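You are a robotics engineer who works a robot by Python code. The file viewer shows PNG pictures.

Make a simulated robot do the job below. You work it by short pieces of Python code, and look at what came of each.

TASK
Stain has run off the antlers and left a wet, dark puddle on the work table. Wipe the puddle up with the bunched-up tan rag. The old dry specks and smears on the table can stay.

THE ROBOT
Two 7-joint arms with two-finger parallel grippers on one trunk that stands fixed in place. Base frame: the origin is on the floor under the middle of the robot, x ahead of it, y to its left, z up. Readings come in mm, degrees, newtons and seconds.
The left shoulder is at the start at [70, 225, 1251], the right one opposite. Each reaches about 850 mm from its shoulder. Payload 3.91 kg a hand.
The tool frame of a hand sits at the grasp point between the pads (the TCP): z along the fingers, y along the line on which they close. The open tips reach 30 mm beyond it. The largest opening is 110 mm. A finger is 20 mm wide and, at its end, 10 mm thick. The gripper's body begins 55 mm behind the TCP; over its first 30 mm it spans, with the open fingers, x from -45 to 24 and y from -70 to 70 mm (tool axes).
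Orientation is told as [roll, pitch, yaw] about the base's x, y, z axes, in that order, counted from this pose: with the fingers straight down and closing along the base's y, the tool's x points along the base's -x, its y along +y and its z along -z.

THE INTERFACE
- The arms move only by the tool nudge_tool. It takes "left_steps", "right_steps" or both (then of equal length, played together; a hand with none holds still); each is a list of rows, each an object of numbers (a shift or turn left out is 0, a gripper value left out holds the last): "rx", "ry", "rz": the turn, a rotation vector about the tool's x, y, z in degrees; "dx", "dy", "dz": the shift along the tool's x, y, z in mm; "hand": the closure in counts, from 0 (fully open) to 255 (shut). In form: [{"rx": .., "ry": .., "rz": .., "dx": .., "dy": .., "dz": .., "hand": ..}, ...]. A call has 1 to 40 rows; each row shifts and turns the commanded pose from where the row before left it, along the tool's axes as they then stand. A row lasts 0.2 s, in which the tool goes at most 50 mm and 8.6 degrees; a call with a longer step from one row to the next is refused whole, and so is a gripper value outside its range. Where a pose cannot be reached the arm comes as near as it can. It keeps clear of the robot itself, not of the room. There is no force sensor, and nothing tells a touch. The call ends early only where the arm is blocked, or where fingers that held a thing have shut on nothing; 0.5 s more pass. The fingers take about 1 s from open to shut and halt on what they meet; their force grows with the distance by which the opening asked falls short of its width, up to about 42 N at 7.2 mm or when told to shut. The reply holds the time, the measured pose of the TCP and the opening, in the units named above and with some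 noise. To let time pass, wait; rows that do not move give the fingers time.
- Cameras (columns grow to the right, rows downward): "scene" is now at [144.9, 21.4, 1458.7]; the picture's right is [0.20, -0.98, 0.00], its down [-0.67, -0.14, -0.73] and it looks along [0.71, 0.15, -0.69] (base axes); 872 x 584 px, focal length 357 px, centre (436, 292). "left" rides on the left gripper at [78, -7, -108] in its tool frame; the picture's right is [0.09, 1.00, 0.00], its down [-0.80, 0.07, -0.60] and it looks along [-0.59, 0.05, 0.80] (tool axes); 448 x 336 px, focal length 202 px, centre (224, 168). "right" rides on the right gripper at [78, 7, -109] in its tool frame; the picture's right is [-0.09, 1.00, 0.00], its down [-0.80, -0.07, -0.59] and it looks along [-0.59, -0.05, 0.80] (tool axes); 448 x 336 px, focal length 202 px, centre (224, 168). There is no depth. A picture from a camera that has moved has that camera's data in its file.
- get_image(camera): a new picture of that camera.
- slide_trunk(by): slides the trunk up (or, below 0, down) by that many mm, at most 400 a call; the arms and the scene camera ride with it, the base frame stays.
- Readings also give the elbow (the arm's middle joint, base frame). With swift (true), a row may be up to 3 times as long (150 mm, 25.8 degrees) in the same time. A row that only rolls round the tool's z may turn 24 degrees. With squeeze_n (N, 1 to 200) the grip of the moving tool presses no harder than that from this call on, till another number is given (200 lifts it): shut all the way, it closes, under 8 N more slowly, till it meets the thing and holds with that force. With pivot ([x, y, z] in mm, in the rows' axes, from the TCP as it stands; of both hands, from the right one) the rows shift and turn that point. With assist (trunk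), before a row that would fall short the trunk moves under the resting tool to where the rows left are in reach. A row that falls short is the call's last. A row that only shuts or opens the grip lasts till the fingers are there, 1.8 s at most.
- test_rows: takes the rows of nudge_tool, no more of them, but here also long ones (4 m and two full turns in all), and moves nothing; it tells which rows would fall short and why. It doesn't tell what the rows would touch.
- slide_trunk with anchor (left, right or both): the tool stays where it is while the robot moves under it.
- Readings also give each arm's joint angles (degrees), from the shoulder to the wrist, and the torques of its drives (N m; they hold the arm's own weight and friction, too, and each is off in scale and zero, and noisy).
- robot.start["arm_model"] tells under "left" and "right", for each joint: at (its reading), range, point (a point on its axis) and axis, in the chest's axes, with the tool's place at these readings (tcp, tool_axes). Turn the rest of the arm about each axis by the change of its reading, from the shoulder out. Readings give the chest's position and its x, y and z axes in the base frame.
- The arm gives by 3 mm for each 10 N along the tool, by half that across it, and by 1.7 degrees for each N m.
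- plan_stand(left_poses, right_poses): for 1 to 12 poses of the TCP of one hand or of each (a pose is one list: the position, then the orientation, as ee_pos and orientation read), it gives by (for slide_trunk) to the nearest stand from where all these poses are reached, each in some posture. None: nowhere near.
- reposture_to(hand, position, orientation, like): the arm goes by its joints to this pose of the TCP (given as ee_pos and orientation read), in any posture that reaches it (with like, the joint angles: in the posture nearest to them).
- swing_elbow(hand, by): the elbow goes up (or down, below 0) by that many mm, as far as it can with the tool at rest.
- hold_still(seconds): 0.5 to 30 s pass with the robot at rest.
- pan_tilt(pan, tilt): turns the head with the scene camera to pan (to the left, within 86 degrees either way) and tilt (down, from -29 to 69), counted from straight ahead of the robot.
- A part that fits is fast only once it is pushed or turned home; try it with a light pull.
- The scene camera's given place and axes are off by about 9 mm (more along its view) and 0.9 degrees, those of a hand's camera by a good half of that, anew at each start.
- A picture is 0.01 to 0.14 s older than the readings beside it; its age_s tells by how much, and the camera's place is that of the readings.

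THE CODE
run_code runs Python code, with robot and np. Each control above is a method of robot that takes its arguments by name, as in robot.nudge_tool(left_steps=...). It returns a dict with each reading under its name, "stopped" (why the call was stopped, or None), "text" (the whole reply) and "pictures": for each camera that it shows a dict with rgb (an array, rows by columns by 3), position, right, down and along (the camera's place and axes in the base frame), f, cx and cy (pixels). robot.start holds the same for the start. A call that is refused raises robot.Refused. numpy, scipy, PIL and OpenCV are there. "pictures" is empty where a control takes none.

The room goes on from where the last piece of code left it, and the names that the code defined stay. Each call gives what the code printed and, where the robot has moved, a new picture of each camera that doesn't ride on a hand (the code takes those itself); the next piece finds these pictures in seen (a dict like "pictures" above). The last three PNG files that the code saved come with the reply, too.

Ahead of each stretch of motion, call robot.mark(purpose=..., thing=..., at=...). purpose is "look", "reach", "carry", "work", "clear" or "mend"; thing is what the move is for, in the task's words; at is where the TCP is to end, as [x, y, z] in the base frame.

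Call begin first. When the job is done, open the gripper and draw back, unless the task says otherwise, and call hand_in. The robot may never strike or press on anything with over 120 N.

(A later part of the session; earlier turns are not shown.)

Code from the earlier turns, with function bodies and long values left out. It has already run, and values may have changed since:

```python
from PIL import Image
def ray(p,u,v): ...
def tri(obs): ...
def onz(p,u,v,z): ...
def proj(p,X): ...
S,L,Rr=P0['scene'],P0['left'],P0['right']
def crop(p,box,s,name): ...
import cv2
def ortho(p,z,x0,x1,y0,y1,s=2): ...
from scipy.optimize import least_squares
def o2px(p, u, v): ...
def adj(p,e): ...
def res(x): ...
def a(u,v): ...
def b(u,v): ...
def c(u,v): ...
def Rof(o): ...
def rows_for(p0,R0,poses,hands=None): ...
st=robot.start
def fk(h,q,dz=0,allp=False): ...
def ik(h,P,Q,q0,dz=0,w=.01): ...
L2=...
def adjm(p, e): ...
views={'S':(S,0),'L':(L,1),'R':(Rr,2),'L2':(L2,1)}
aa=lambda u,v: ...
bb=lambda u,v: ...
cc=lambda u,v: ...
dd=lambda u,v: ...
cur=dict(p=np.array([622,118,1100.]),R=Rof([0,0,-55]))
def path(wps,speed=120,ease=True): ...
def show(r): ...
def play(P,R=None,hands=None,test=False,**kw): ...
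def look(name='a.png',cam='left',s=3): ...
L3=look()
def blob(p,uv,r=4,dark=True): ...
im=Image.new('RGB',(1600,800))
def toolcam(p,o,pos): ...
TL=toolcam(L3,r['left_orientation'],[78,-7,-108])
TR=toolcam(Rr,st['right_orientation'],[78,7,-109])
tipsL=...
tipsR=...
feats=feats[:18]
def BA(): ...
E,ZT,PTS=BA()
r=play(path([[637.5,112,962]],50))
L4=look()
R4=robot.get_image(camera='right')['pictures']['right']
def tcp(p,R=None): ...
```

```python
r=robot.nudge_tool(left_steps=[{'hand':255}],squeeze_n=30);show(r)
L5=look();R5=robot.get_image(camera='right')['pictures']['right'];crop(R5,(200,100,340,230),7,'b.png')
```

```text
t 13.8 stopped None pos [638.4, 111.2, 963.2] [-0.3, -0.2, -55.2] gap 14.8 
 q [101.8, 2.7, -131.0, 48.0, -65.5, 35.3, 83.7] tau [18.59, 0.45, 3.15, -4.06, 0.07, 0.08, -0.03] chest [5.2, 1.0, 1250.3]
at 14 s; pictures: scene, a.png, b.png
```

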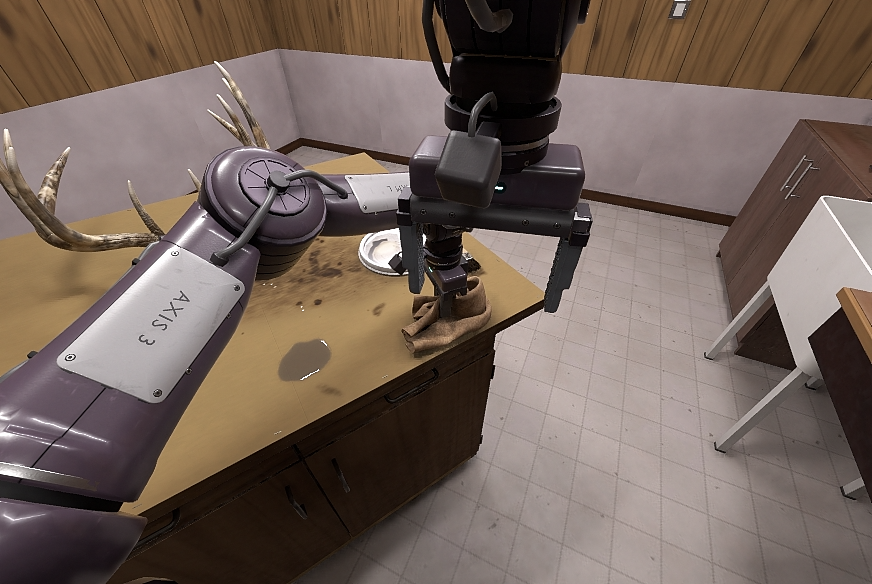

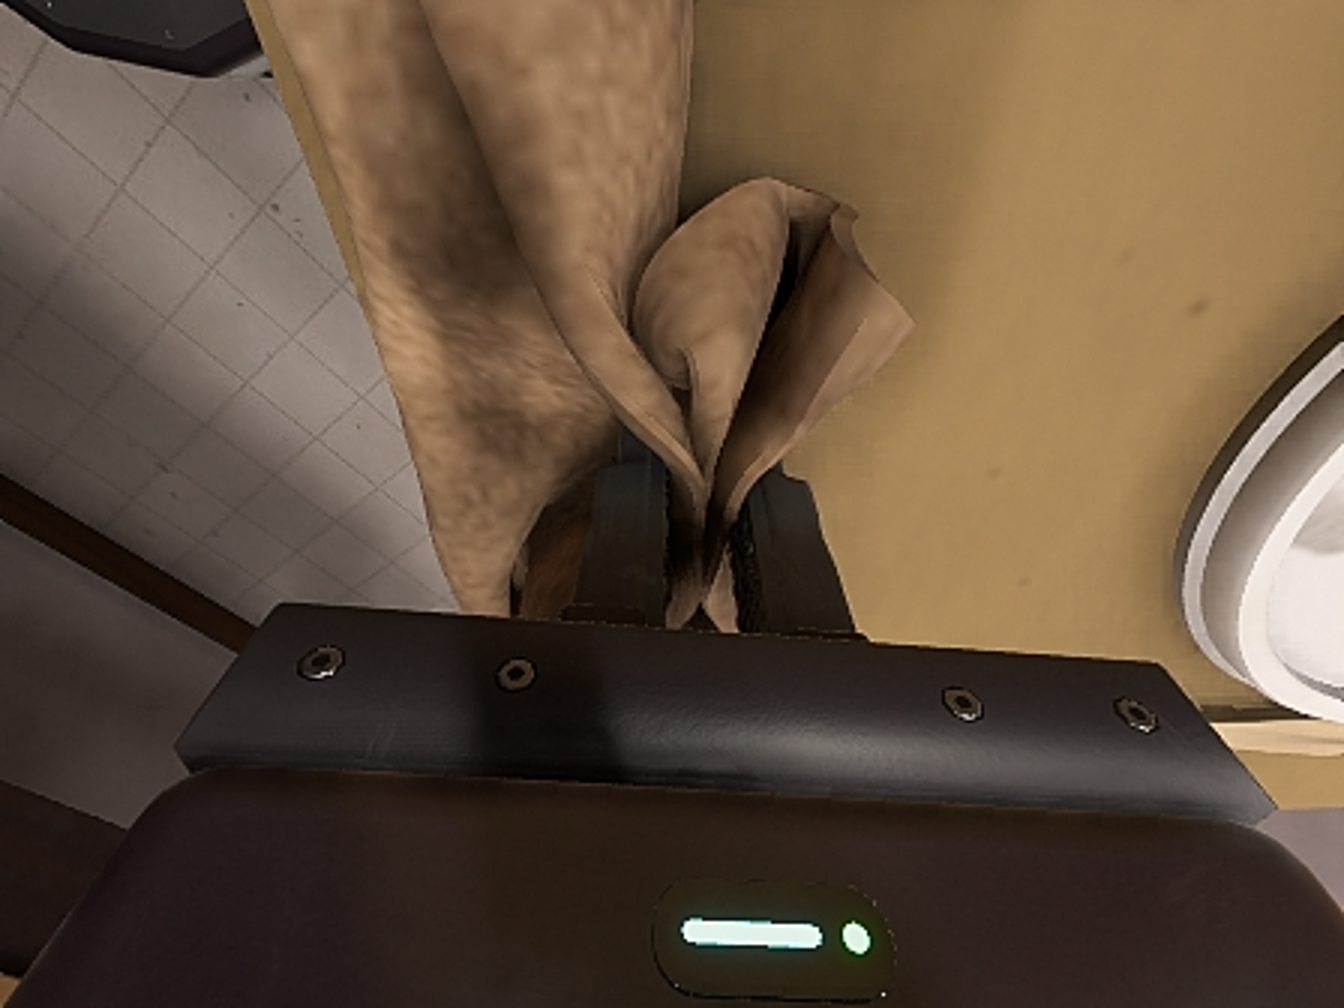

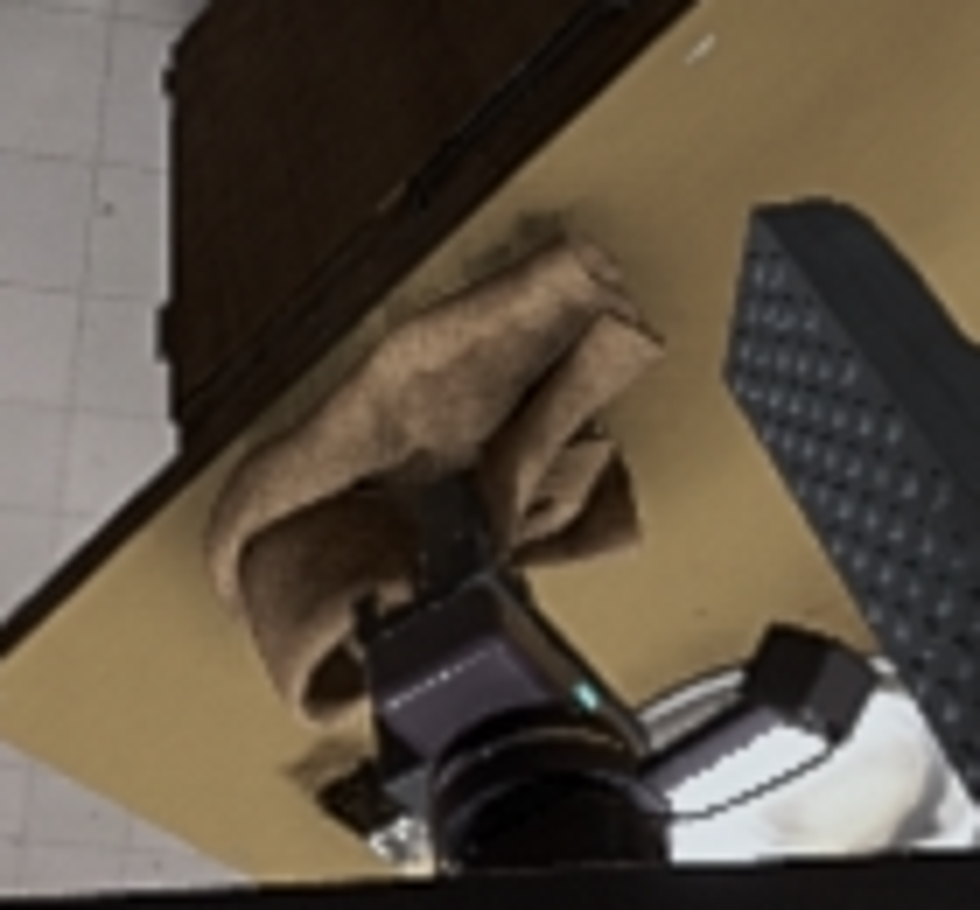

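```python
Sa,La,Ra=adjm(S,E[0]),adjm(L,E[1]),adjm(Rr,E[2])
PC=onz(Sa,305.5,360,ZT);print(PC,onz(Ra,373,101.5,ZT))
ey=cur['R'][:,1];ex=cur['R'][:,0]
def W(a,b,z): # a along the rag (tool x), b across it (tool y), from the puddle's centre
    p=PC+a*ex+b*ey;p[2]=z;return p
tgt=W(0,-62,1000);print(tgt)
P=path([[632,117,1005],[560,185,1025],W(-30,-58,1018),tgt],170)
play(P,test=True)
robot.mark(purpose='carry',thing='bunched-up tan rag',at=[float(v) for v in W(0,-68,961)])
r=play(P)
L6=look();R6=robot.get_image(camera='right')['pictures']['right'];crop(R6,(280,20,448,170),6,'b.png')
S6=robot.get_image(camera='scene')['pictures']['scene'];crop(S6,(200,280,420,450),5,'c.png')
```

```text
[477.  340.4 918.2] [474.3 340.  918.2]
[ 426.2  304.9 1000. ]
every row is in reach
t 17.0 stopped None pos [425.7, 307.3, 1001.8] [-0.1, -0.3, -55.2] gap 14.7 
 q [126.7, 61.5, -131.8, 115.2, -74.9, 11.2, 83.9] tau [10.88, -5.65, 7.4, -1.63, 0.06, 0.18, -0.01] chest [4.6, 2.8, 1251.0]
at 17 s; pictures: scene, a.png, b.png, c.png
```

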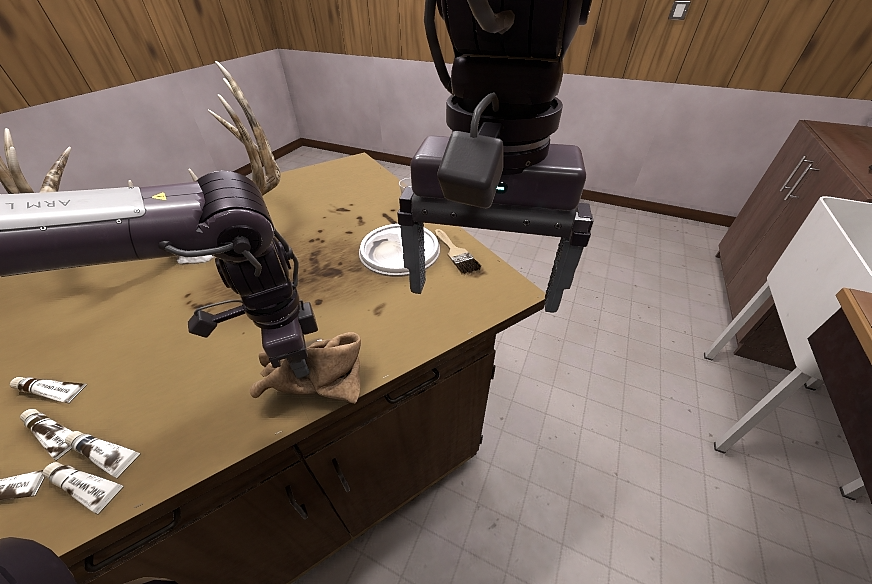

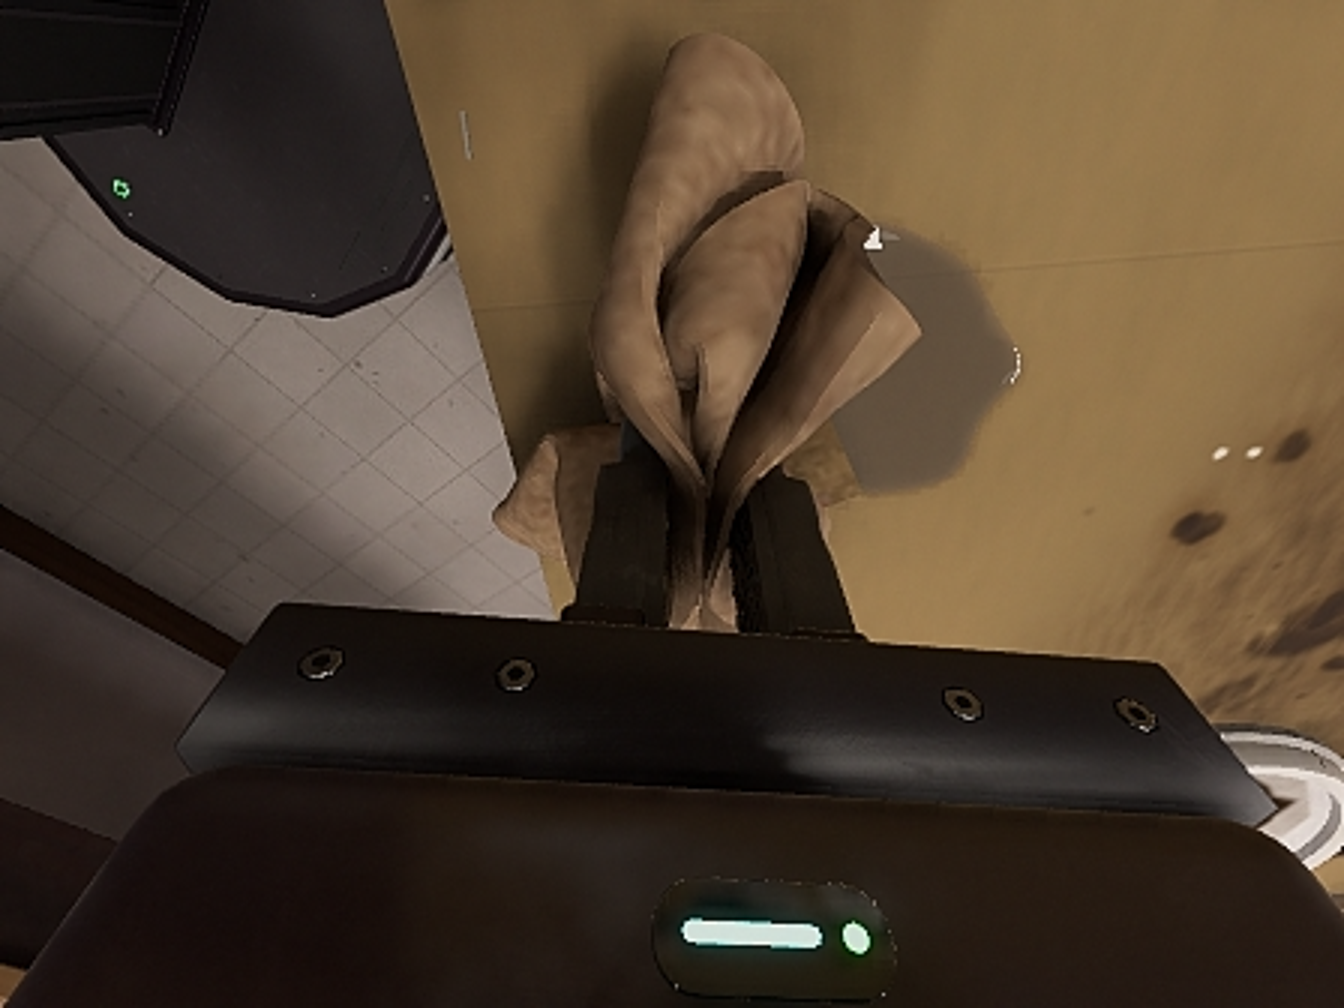

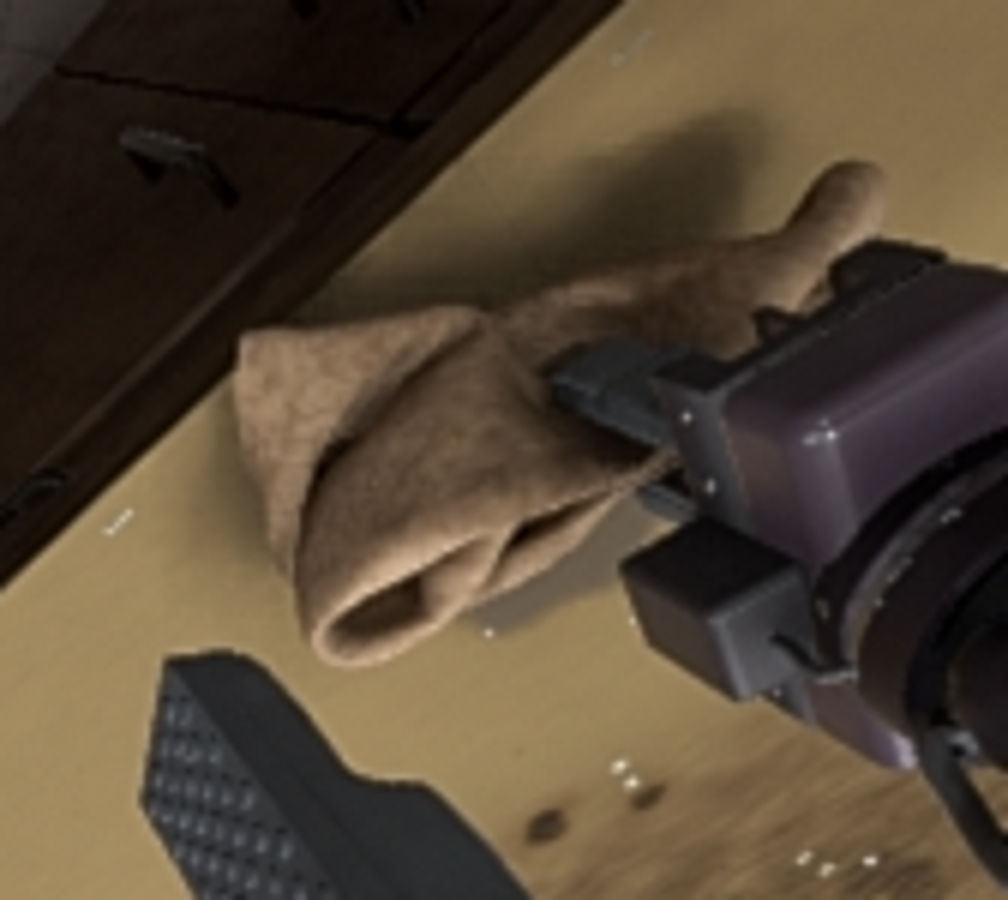

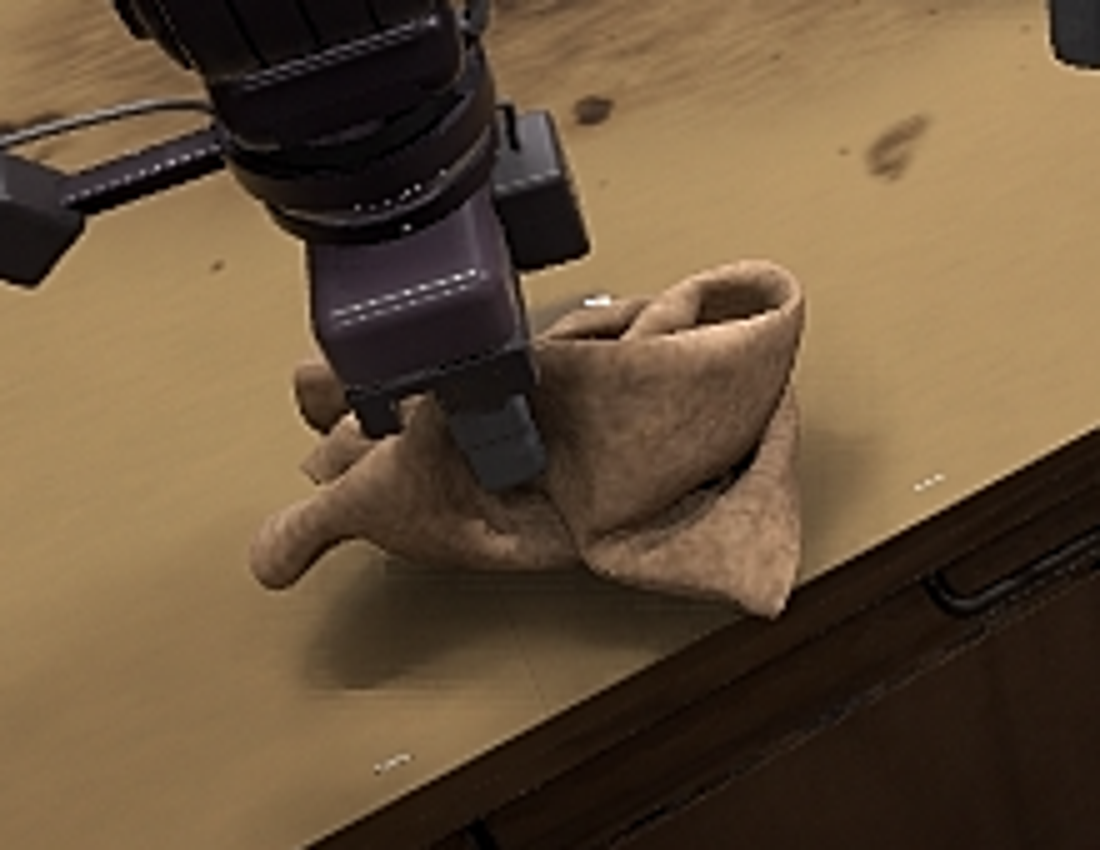

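```python
def jac(q):
    J=np.zeros((3,7));p0,_=fk('left',q)
    for i in range(7):
        d=np.array(q,float);d[i]+=.01;J[:,i]=(fk('left',d)[0]-p0)/1000/np.radians(.01)
    return J
rfree=r
def force(r,r0):
    dt=np.array(r['left_joint torques'])-r0['left_joint torques']
    return -np.linalg.lstsq(jac(r['left_joint angles']).T,dt,rcond=None)[0]
r=play(path([W(0,-64,965)],60))
print(force(r,rfree))
L7=look();print(tcp(L6),tcp(L7))
S7=robot.get_image(camera='scene')['pictures']['scene'];crop(S7,(200,280,420,450),5,'c.png')
```

```text
t 18.1 stopped None pos [425.4, 302.8, 965.6] [0.0, -0.3, -55.2] gap 14.7 
 q [121.4, 60.7, -132.6, 114.4, -70.5, 7.4, 84.4] tau [10.4, -3.97, 6.18, -1.01, 0.16, -0.02, -0.07] chest [4.4, 2.4, 1251.0]
[ 1.8 -1.7  0.8]
[425.1 307.  999.3] [423.9 304.4 965.2]
at 18 s; pictures: scene, a.png, c.png
```

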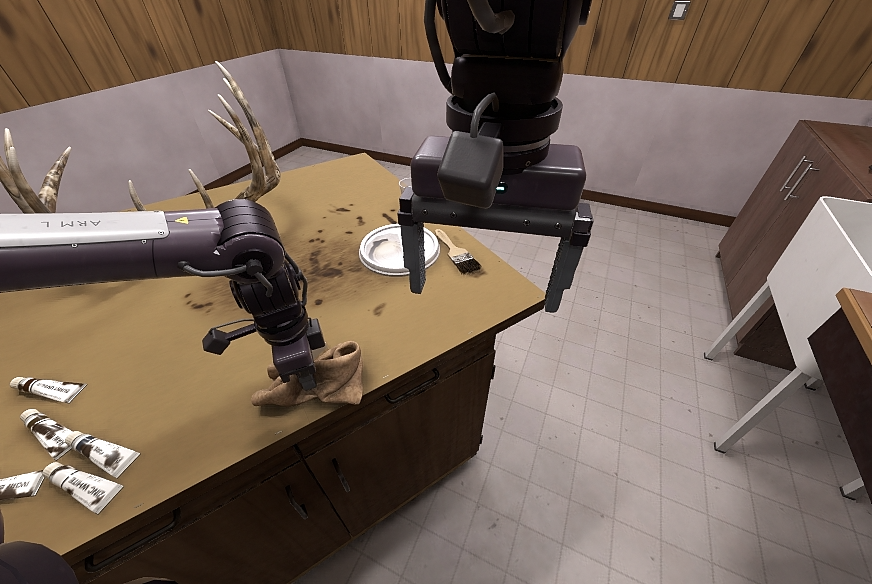

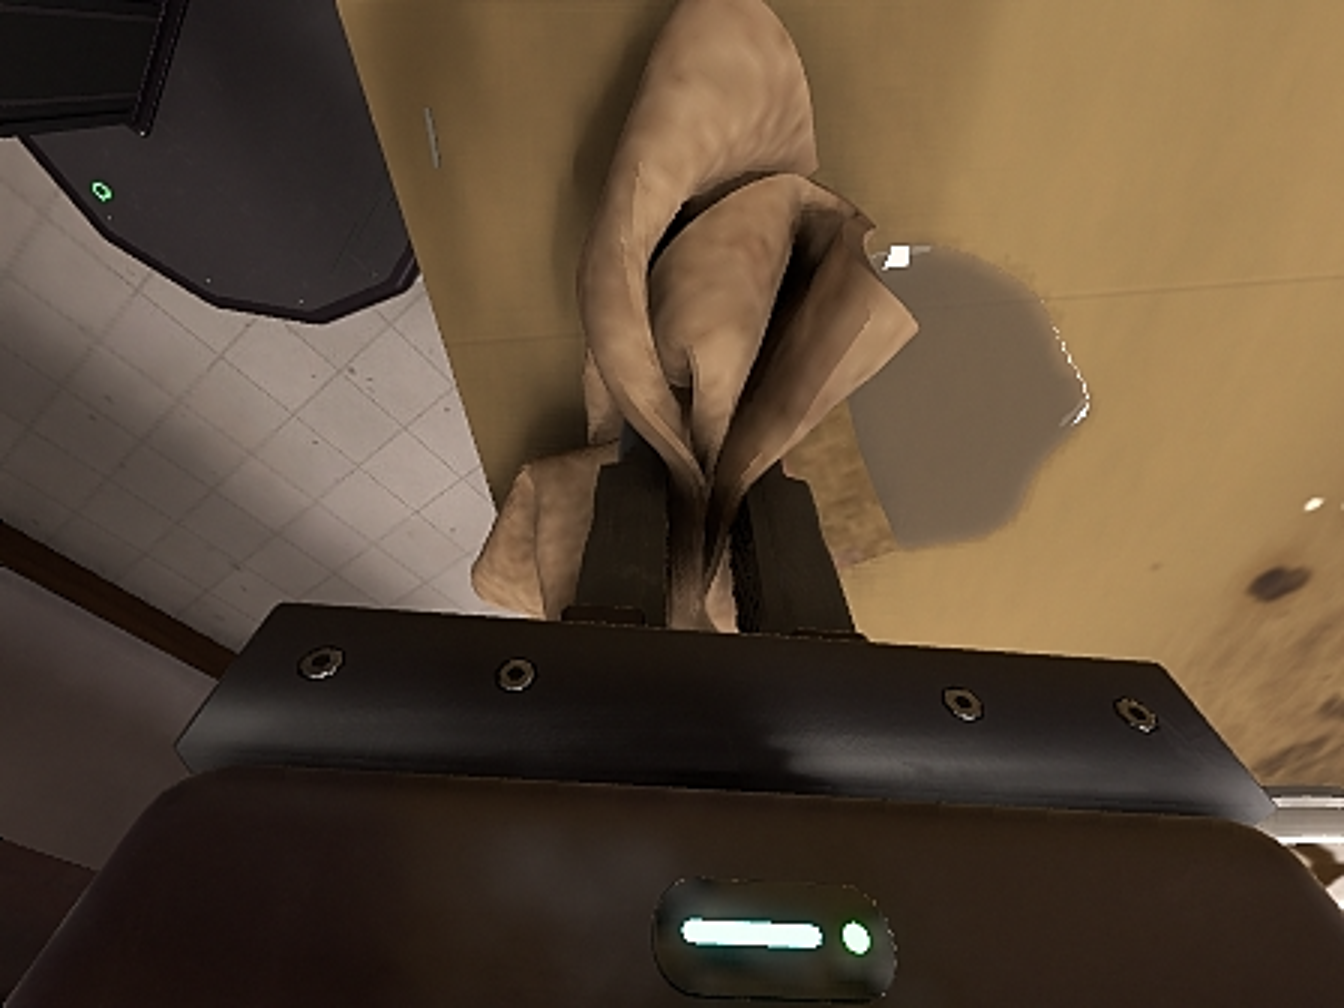

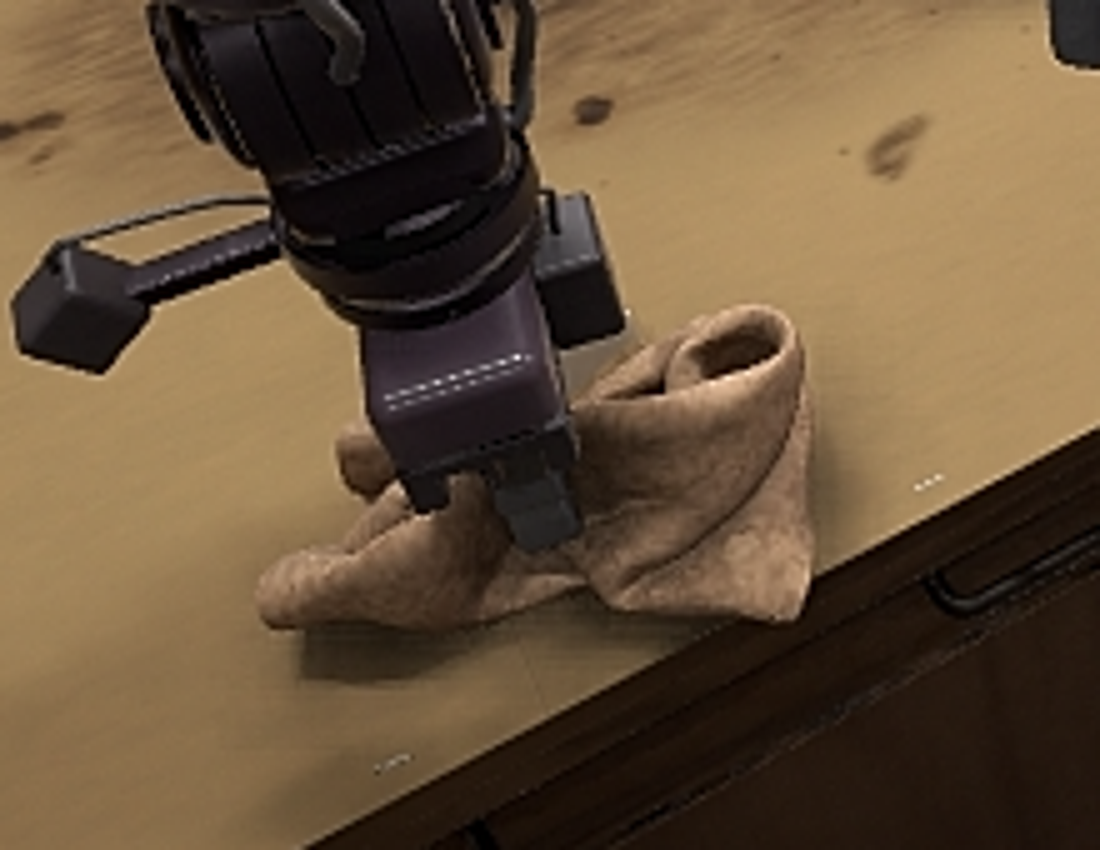

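```python
end=W(10,85,960)
robot.mark(purpose='work',thing='wet, dark puddle',at=[float(v) for v in end])
r=play(path([W(2,-52,960),W(10,0,960),end],50))
L8=look();print(tcp(L8),end)
S8=robot.get_image(camera='scene')['pictures']['scene'];crop(S8,(200,260,420,430),5,'c.png')
R8=robot.get_image(camera='right')['pictures']['right'];crop(R8,(280,20,448,170),6,'b.png')
```

```text
t 21.8 stopped None pos [539.0, 397.7, 963.9] [-0.5, -0.2, -55.1] gap 14.8 
 q [110.2, 50.9, -128.2, 77.0, -70.8, 17.5, 59.8] tau [13.18, -3.56, 5.34, -3.56, 0.8, -0.55, -0.03] chest [3.8, 0.1, 1252.2]
[540.1 397.8 960.7] [540.8 397.4 960. ]
at 22 s; pictures: scene, a.png, c.png, b.png
```

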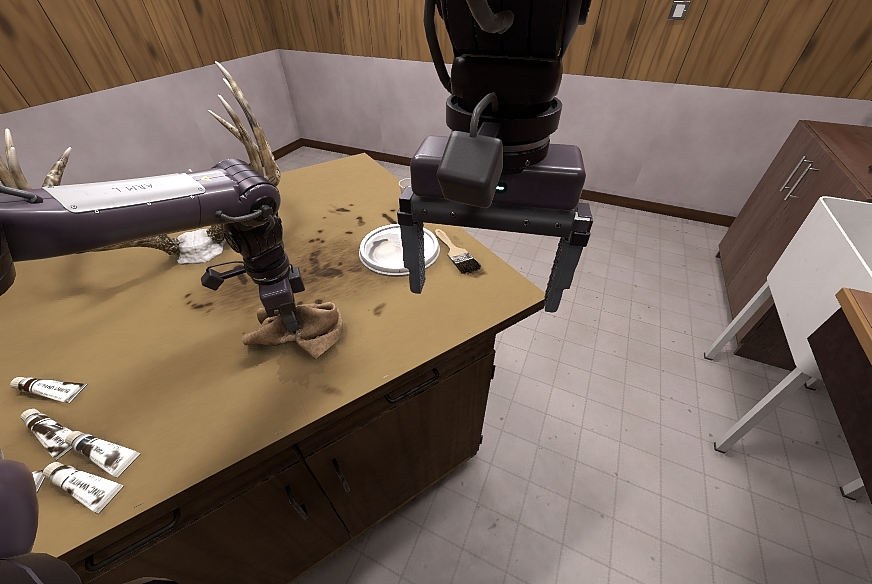

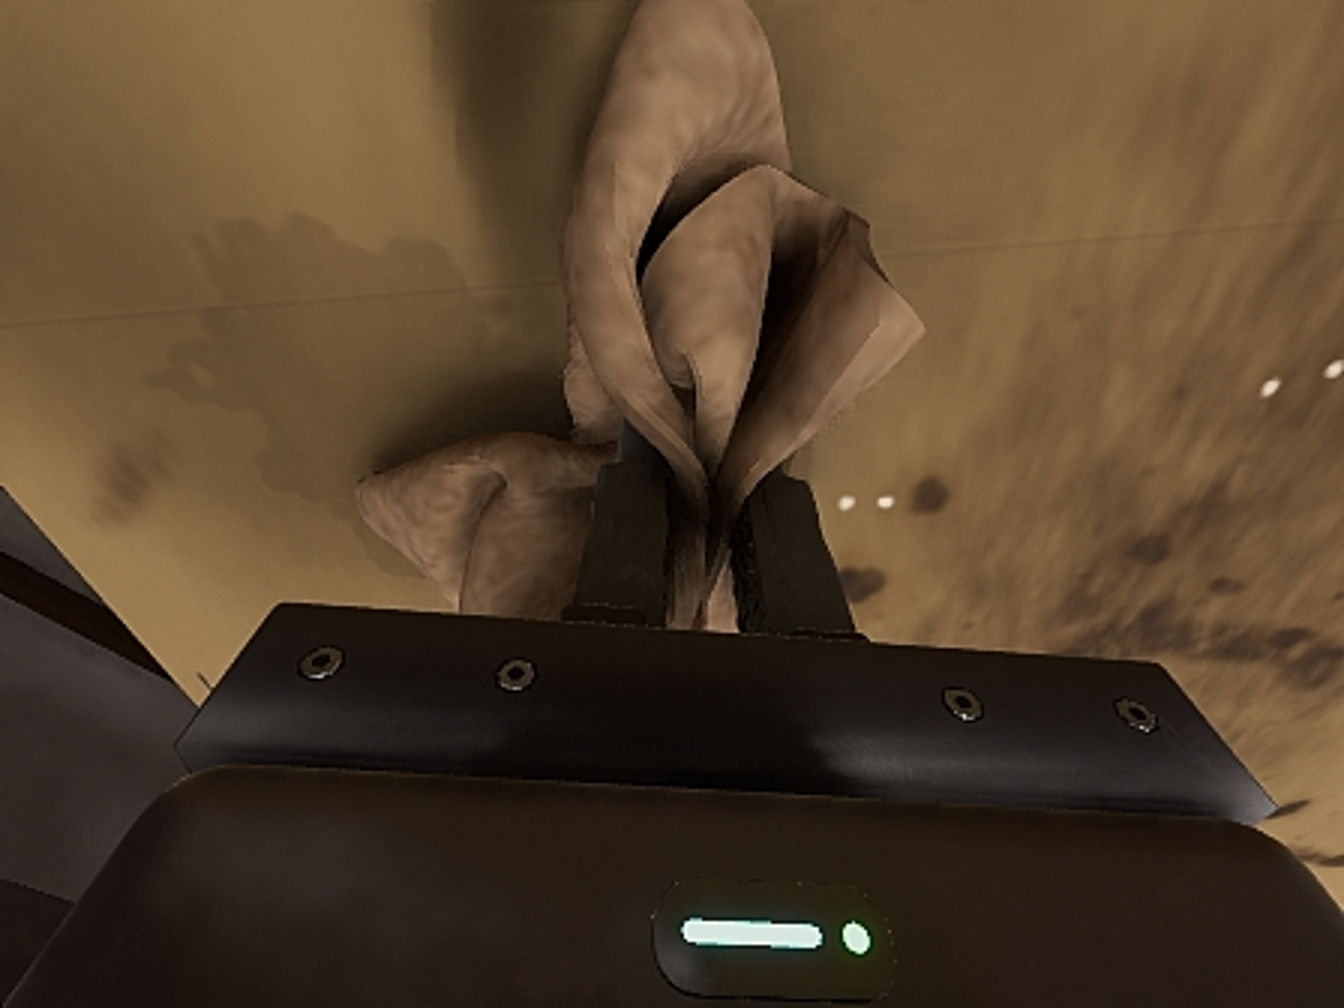

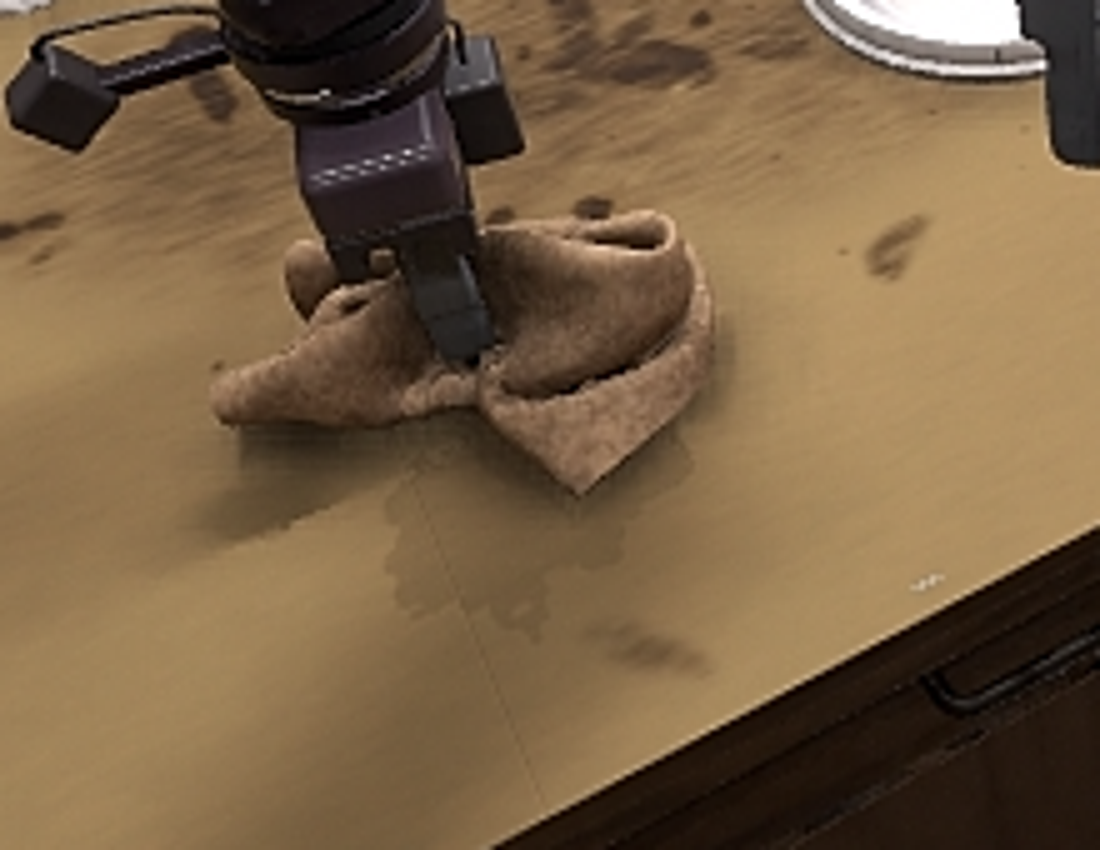

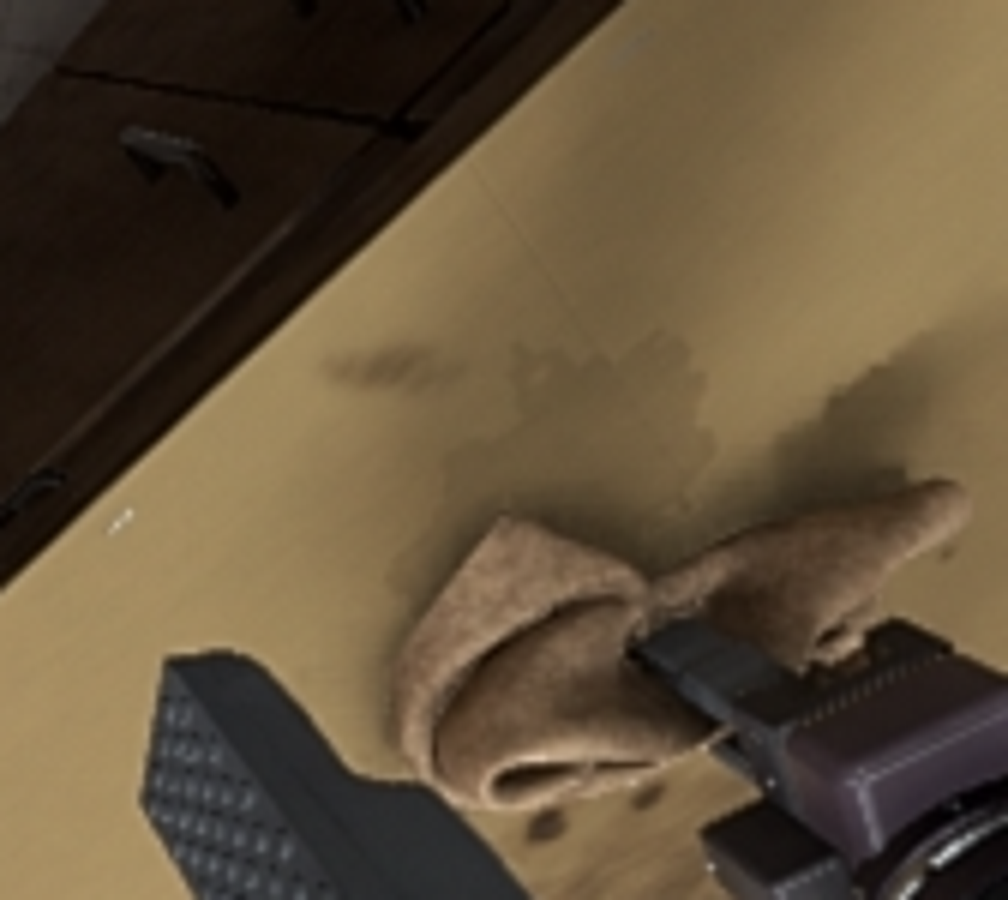

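```python
end=W(18,-76,960)
robot.mark(purpose='work',thing='wet, dark puddle',at=[float(v) for v in end])
r=play(path([W(32,62,960),W(38,0,960),W(34,-58,960),end],55))
L9=look();print(tcp(L9),end)
S9=robot.get_image(camera='scene')['pictures']['scene'];crop(S9,(200,260,420,430),5,'c.png')
R9=robot.get_image(camera='right')['pictures']['right'];crop(R9,(280,20,448,170),6,'b.png')
```

```text
t 25.7 stopped None pos [404.5, 314.5, 962.5] [0.4, 0.0, -54.9] gap 14.7 
 q [116.2, 67.3, -125.5, 117.6, -75.5, 3.0, 82.7] tau [7.33, -4.79, 5.17, 1.04, 0.9, 0.96, -0.03] chest [3.5, 2.5, 1251.5]
[403.4 313.2 961.3] [404.4 311.6 960. ]
at 26 s; pictures: scene, a.png, c.png, b.png
```

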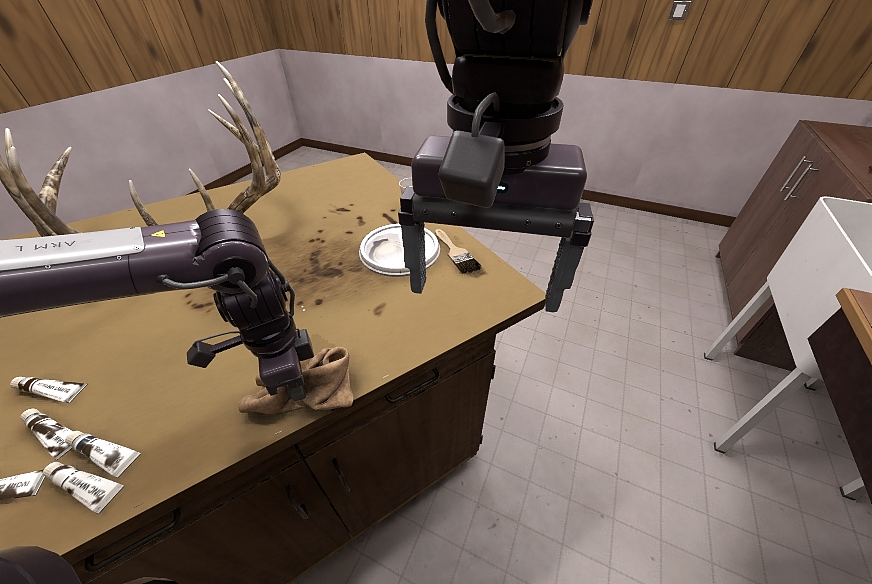

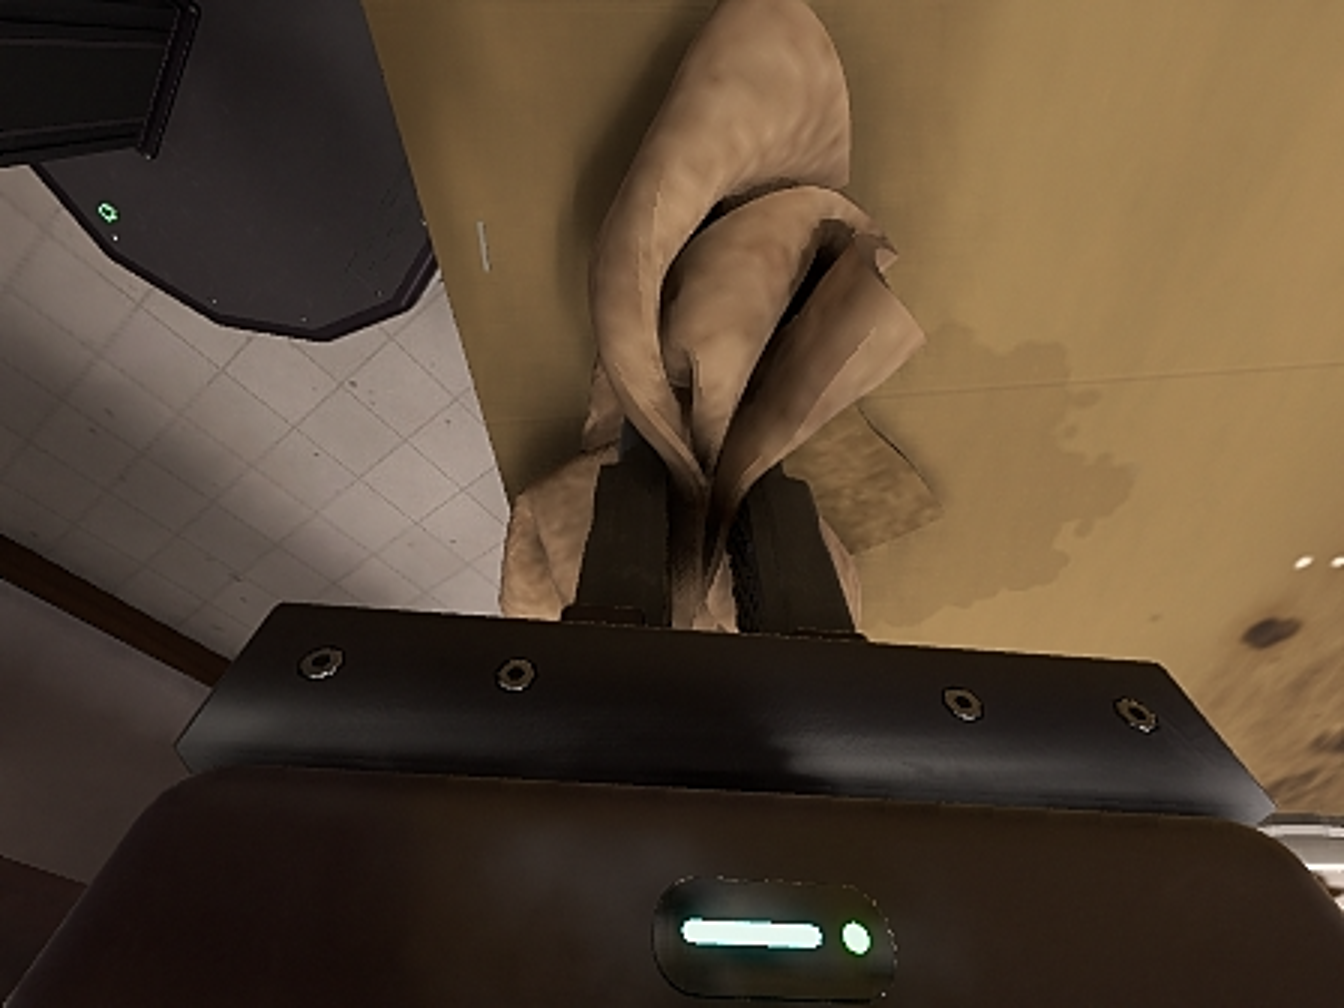

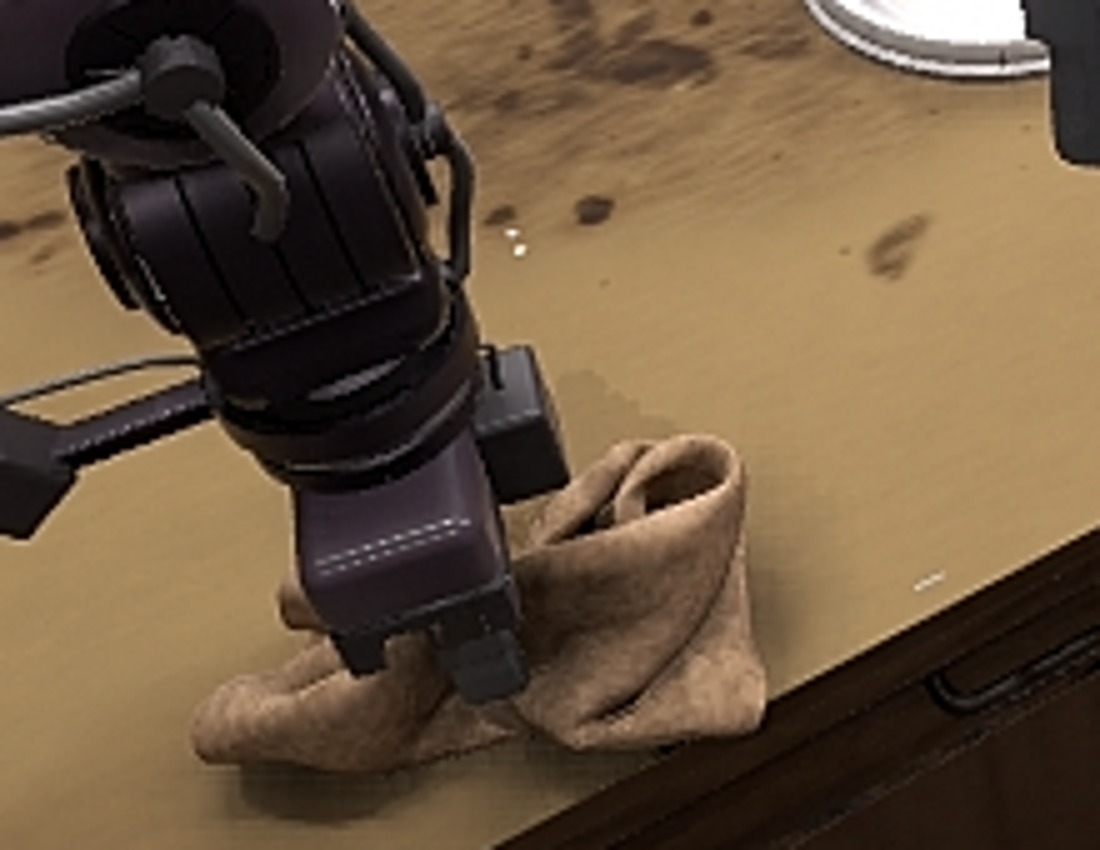

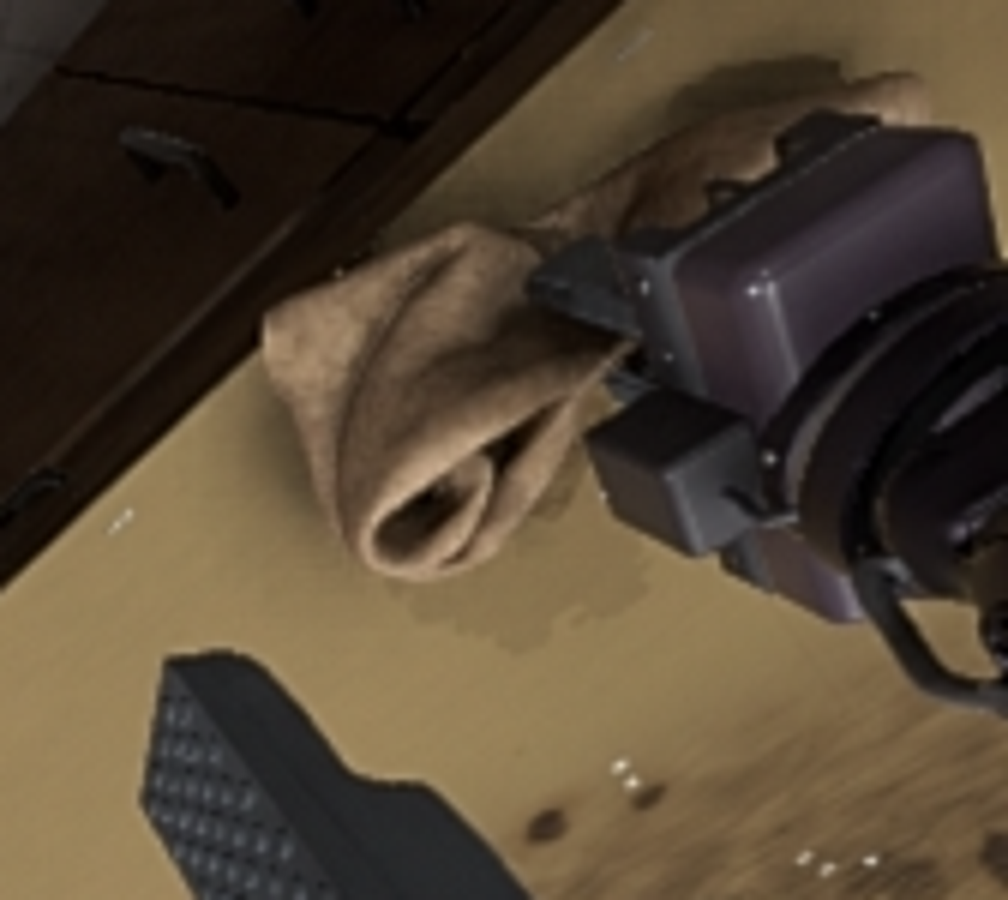

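```python
def orth(p,j,s=4,box=(390,570,250,430)):
    x0,x1,y0,y1=box;p=adjm(p,E[j])
    X,Y=np.meshgrid(np.arange(x1,x0,-1/s),np.arange(y1,y0,-1/s),indexing='ij')
    uv=proj(p,np.stack([X.ravel(),Y.ravel(),np.full(X.size,ZT)],1)).reshape(X.shape+(2,)).astype(np.float32)
    return cv2.remap(p['rgb'],uv[...,0]-.5,uv[...,1]-.5,cv2.INTER_CUBIC)
o7,o8,o9=[orth(p,1,3) for p in(L7,L8,L9)]
Image.fromarray(np.clip((np.hstack([o7,o8,o9]).astype(float)-40)*2,0,255).astype(np.uint8)).save('a.png')
for p,u,v0,v1 in((L8,415,215,265),(L8,300,190,245),(L9,1045,315,370),(L9,990,320,375)):
    print(p['rgb'][v0//3:v1//3,u//3-2:u//3+3,0].mean(1))
```

```text
[132.6 131.2 131.2 131.  130.2 129.  128.  125.8 124.2 118.2 114.  113.2
 113.8 113.8 113.4 113.  113.4]
[136.4 136.4 135.4 135.  134.4 134.6 135.4 131.6 126.2 119.4 118.2 117.8
 118.  117.4 116.8 116.8 116.6 116.4]
[161.8 160.4 160.2 160.2 160.6 160.8 161.6 161.  158.2 153.8 148.8 150.
 151.  150.  150.2 150.4 151.  151. ]
[164.2 164.6 164.6 164.4 163.6 163.8 163.  163.4 162.8 159.6 156.  152.8
 150.6 149.  148.6 149.6 149.4 150.2 150.8]
at 26 s; pictures: a.png
```

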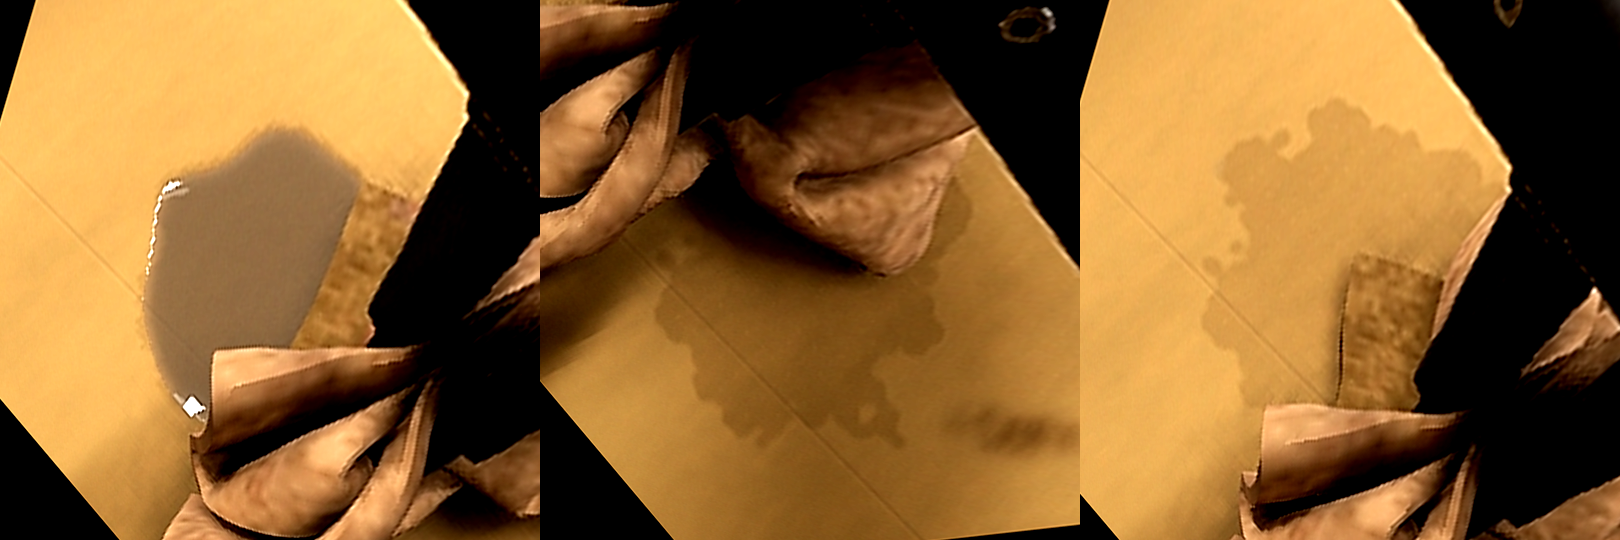

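```python
end=W(-14,85,959)
robot.mark(purpose='work',thing='wet, dark puddle',at=[float(v) for v in end])
r=play(path([W(-14,-55,959),W(-28,-15,959),W(-24,40,959),end],55))
L10=look();print(tcp(L10),end)
S10=robot.get_image(camera='scene')['pictures']['scene'];crop(S10,(200,260,420,430),5,'c.png')
R10=robot.get_image(camera='right')['pictures']['right']
o10=orth(L10,1,3)
Image.fromarray(np.clip((np.hstack([o8,o9,o10]).astype(float)-40)*2,0,255).astype(np.uint8)).save('b.png')
```

```text
t 29.8 stopped None pos [552.9, 375.3, 961.5] [-0.3, -0.3, -55.0] gap 14.8 
 q [109.5, 47.0, -128.5, 75.6, -69.5, 18.9, 62.5] tau [13.16, -2.75, 4.24, -3.61, 0.35, -0.7, -0.11] chest [3.8, 1.7, 1251.7]
[553.1 375.7 960.9] [554.6 377.7 959. ]
at 30 s; pictures: scene, a.png, c.png, b.png
```

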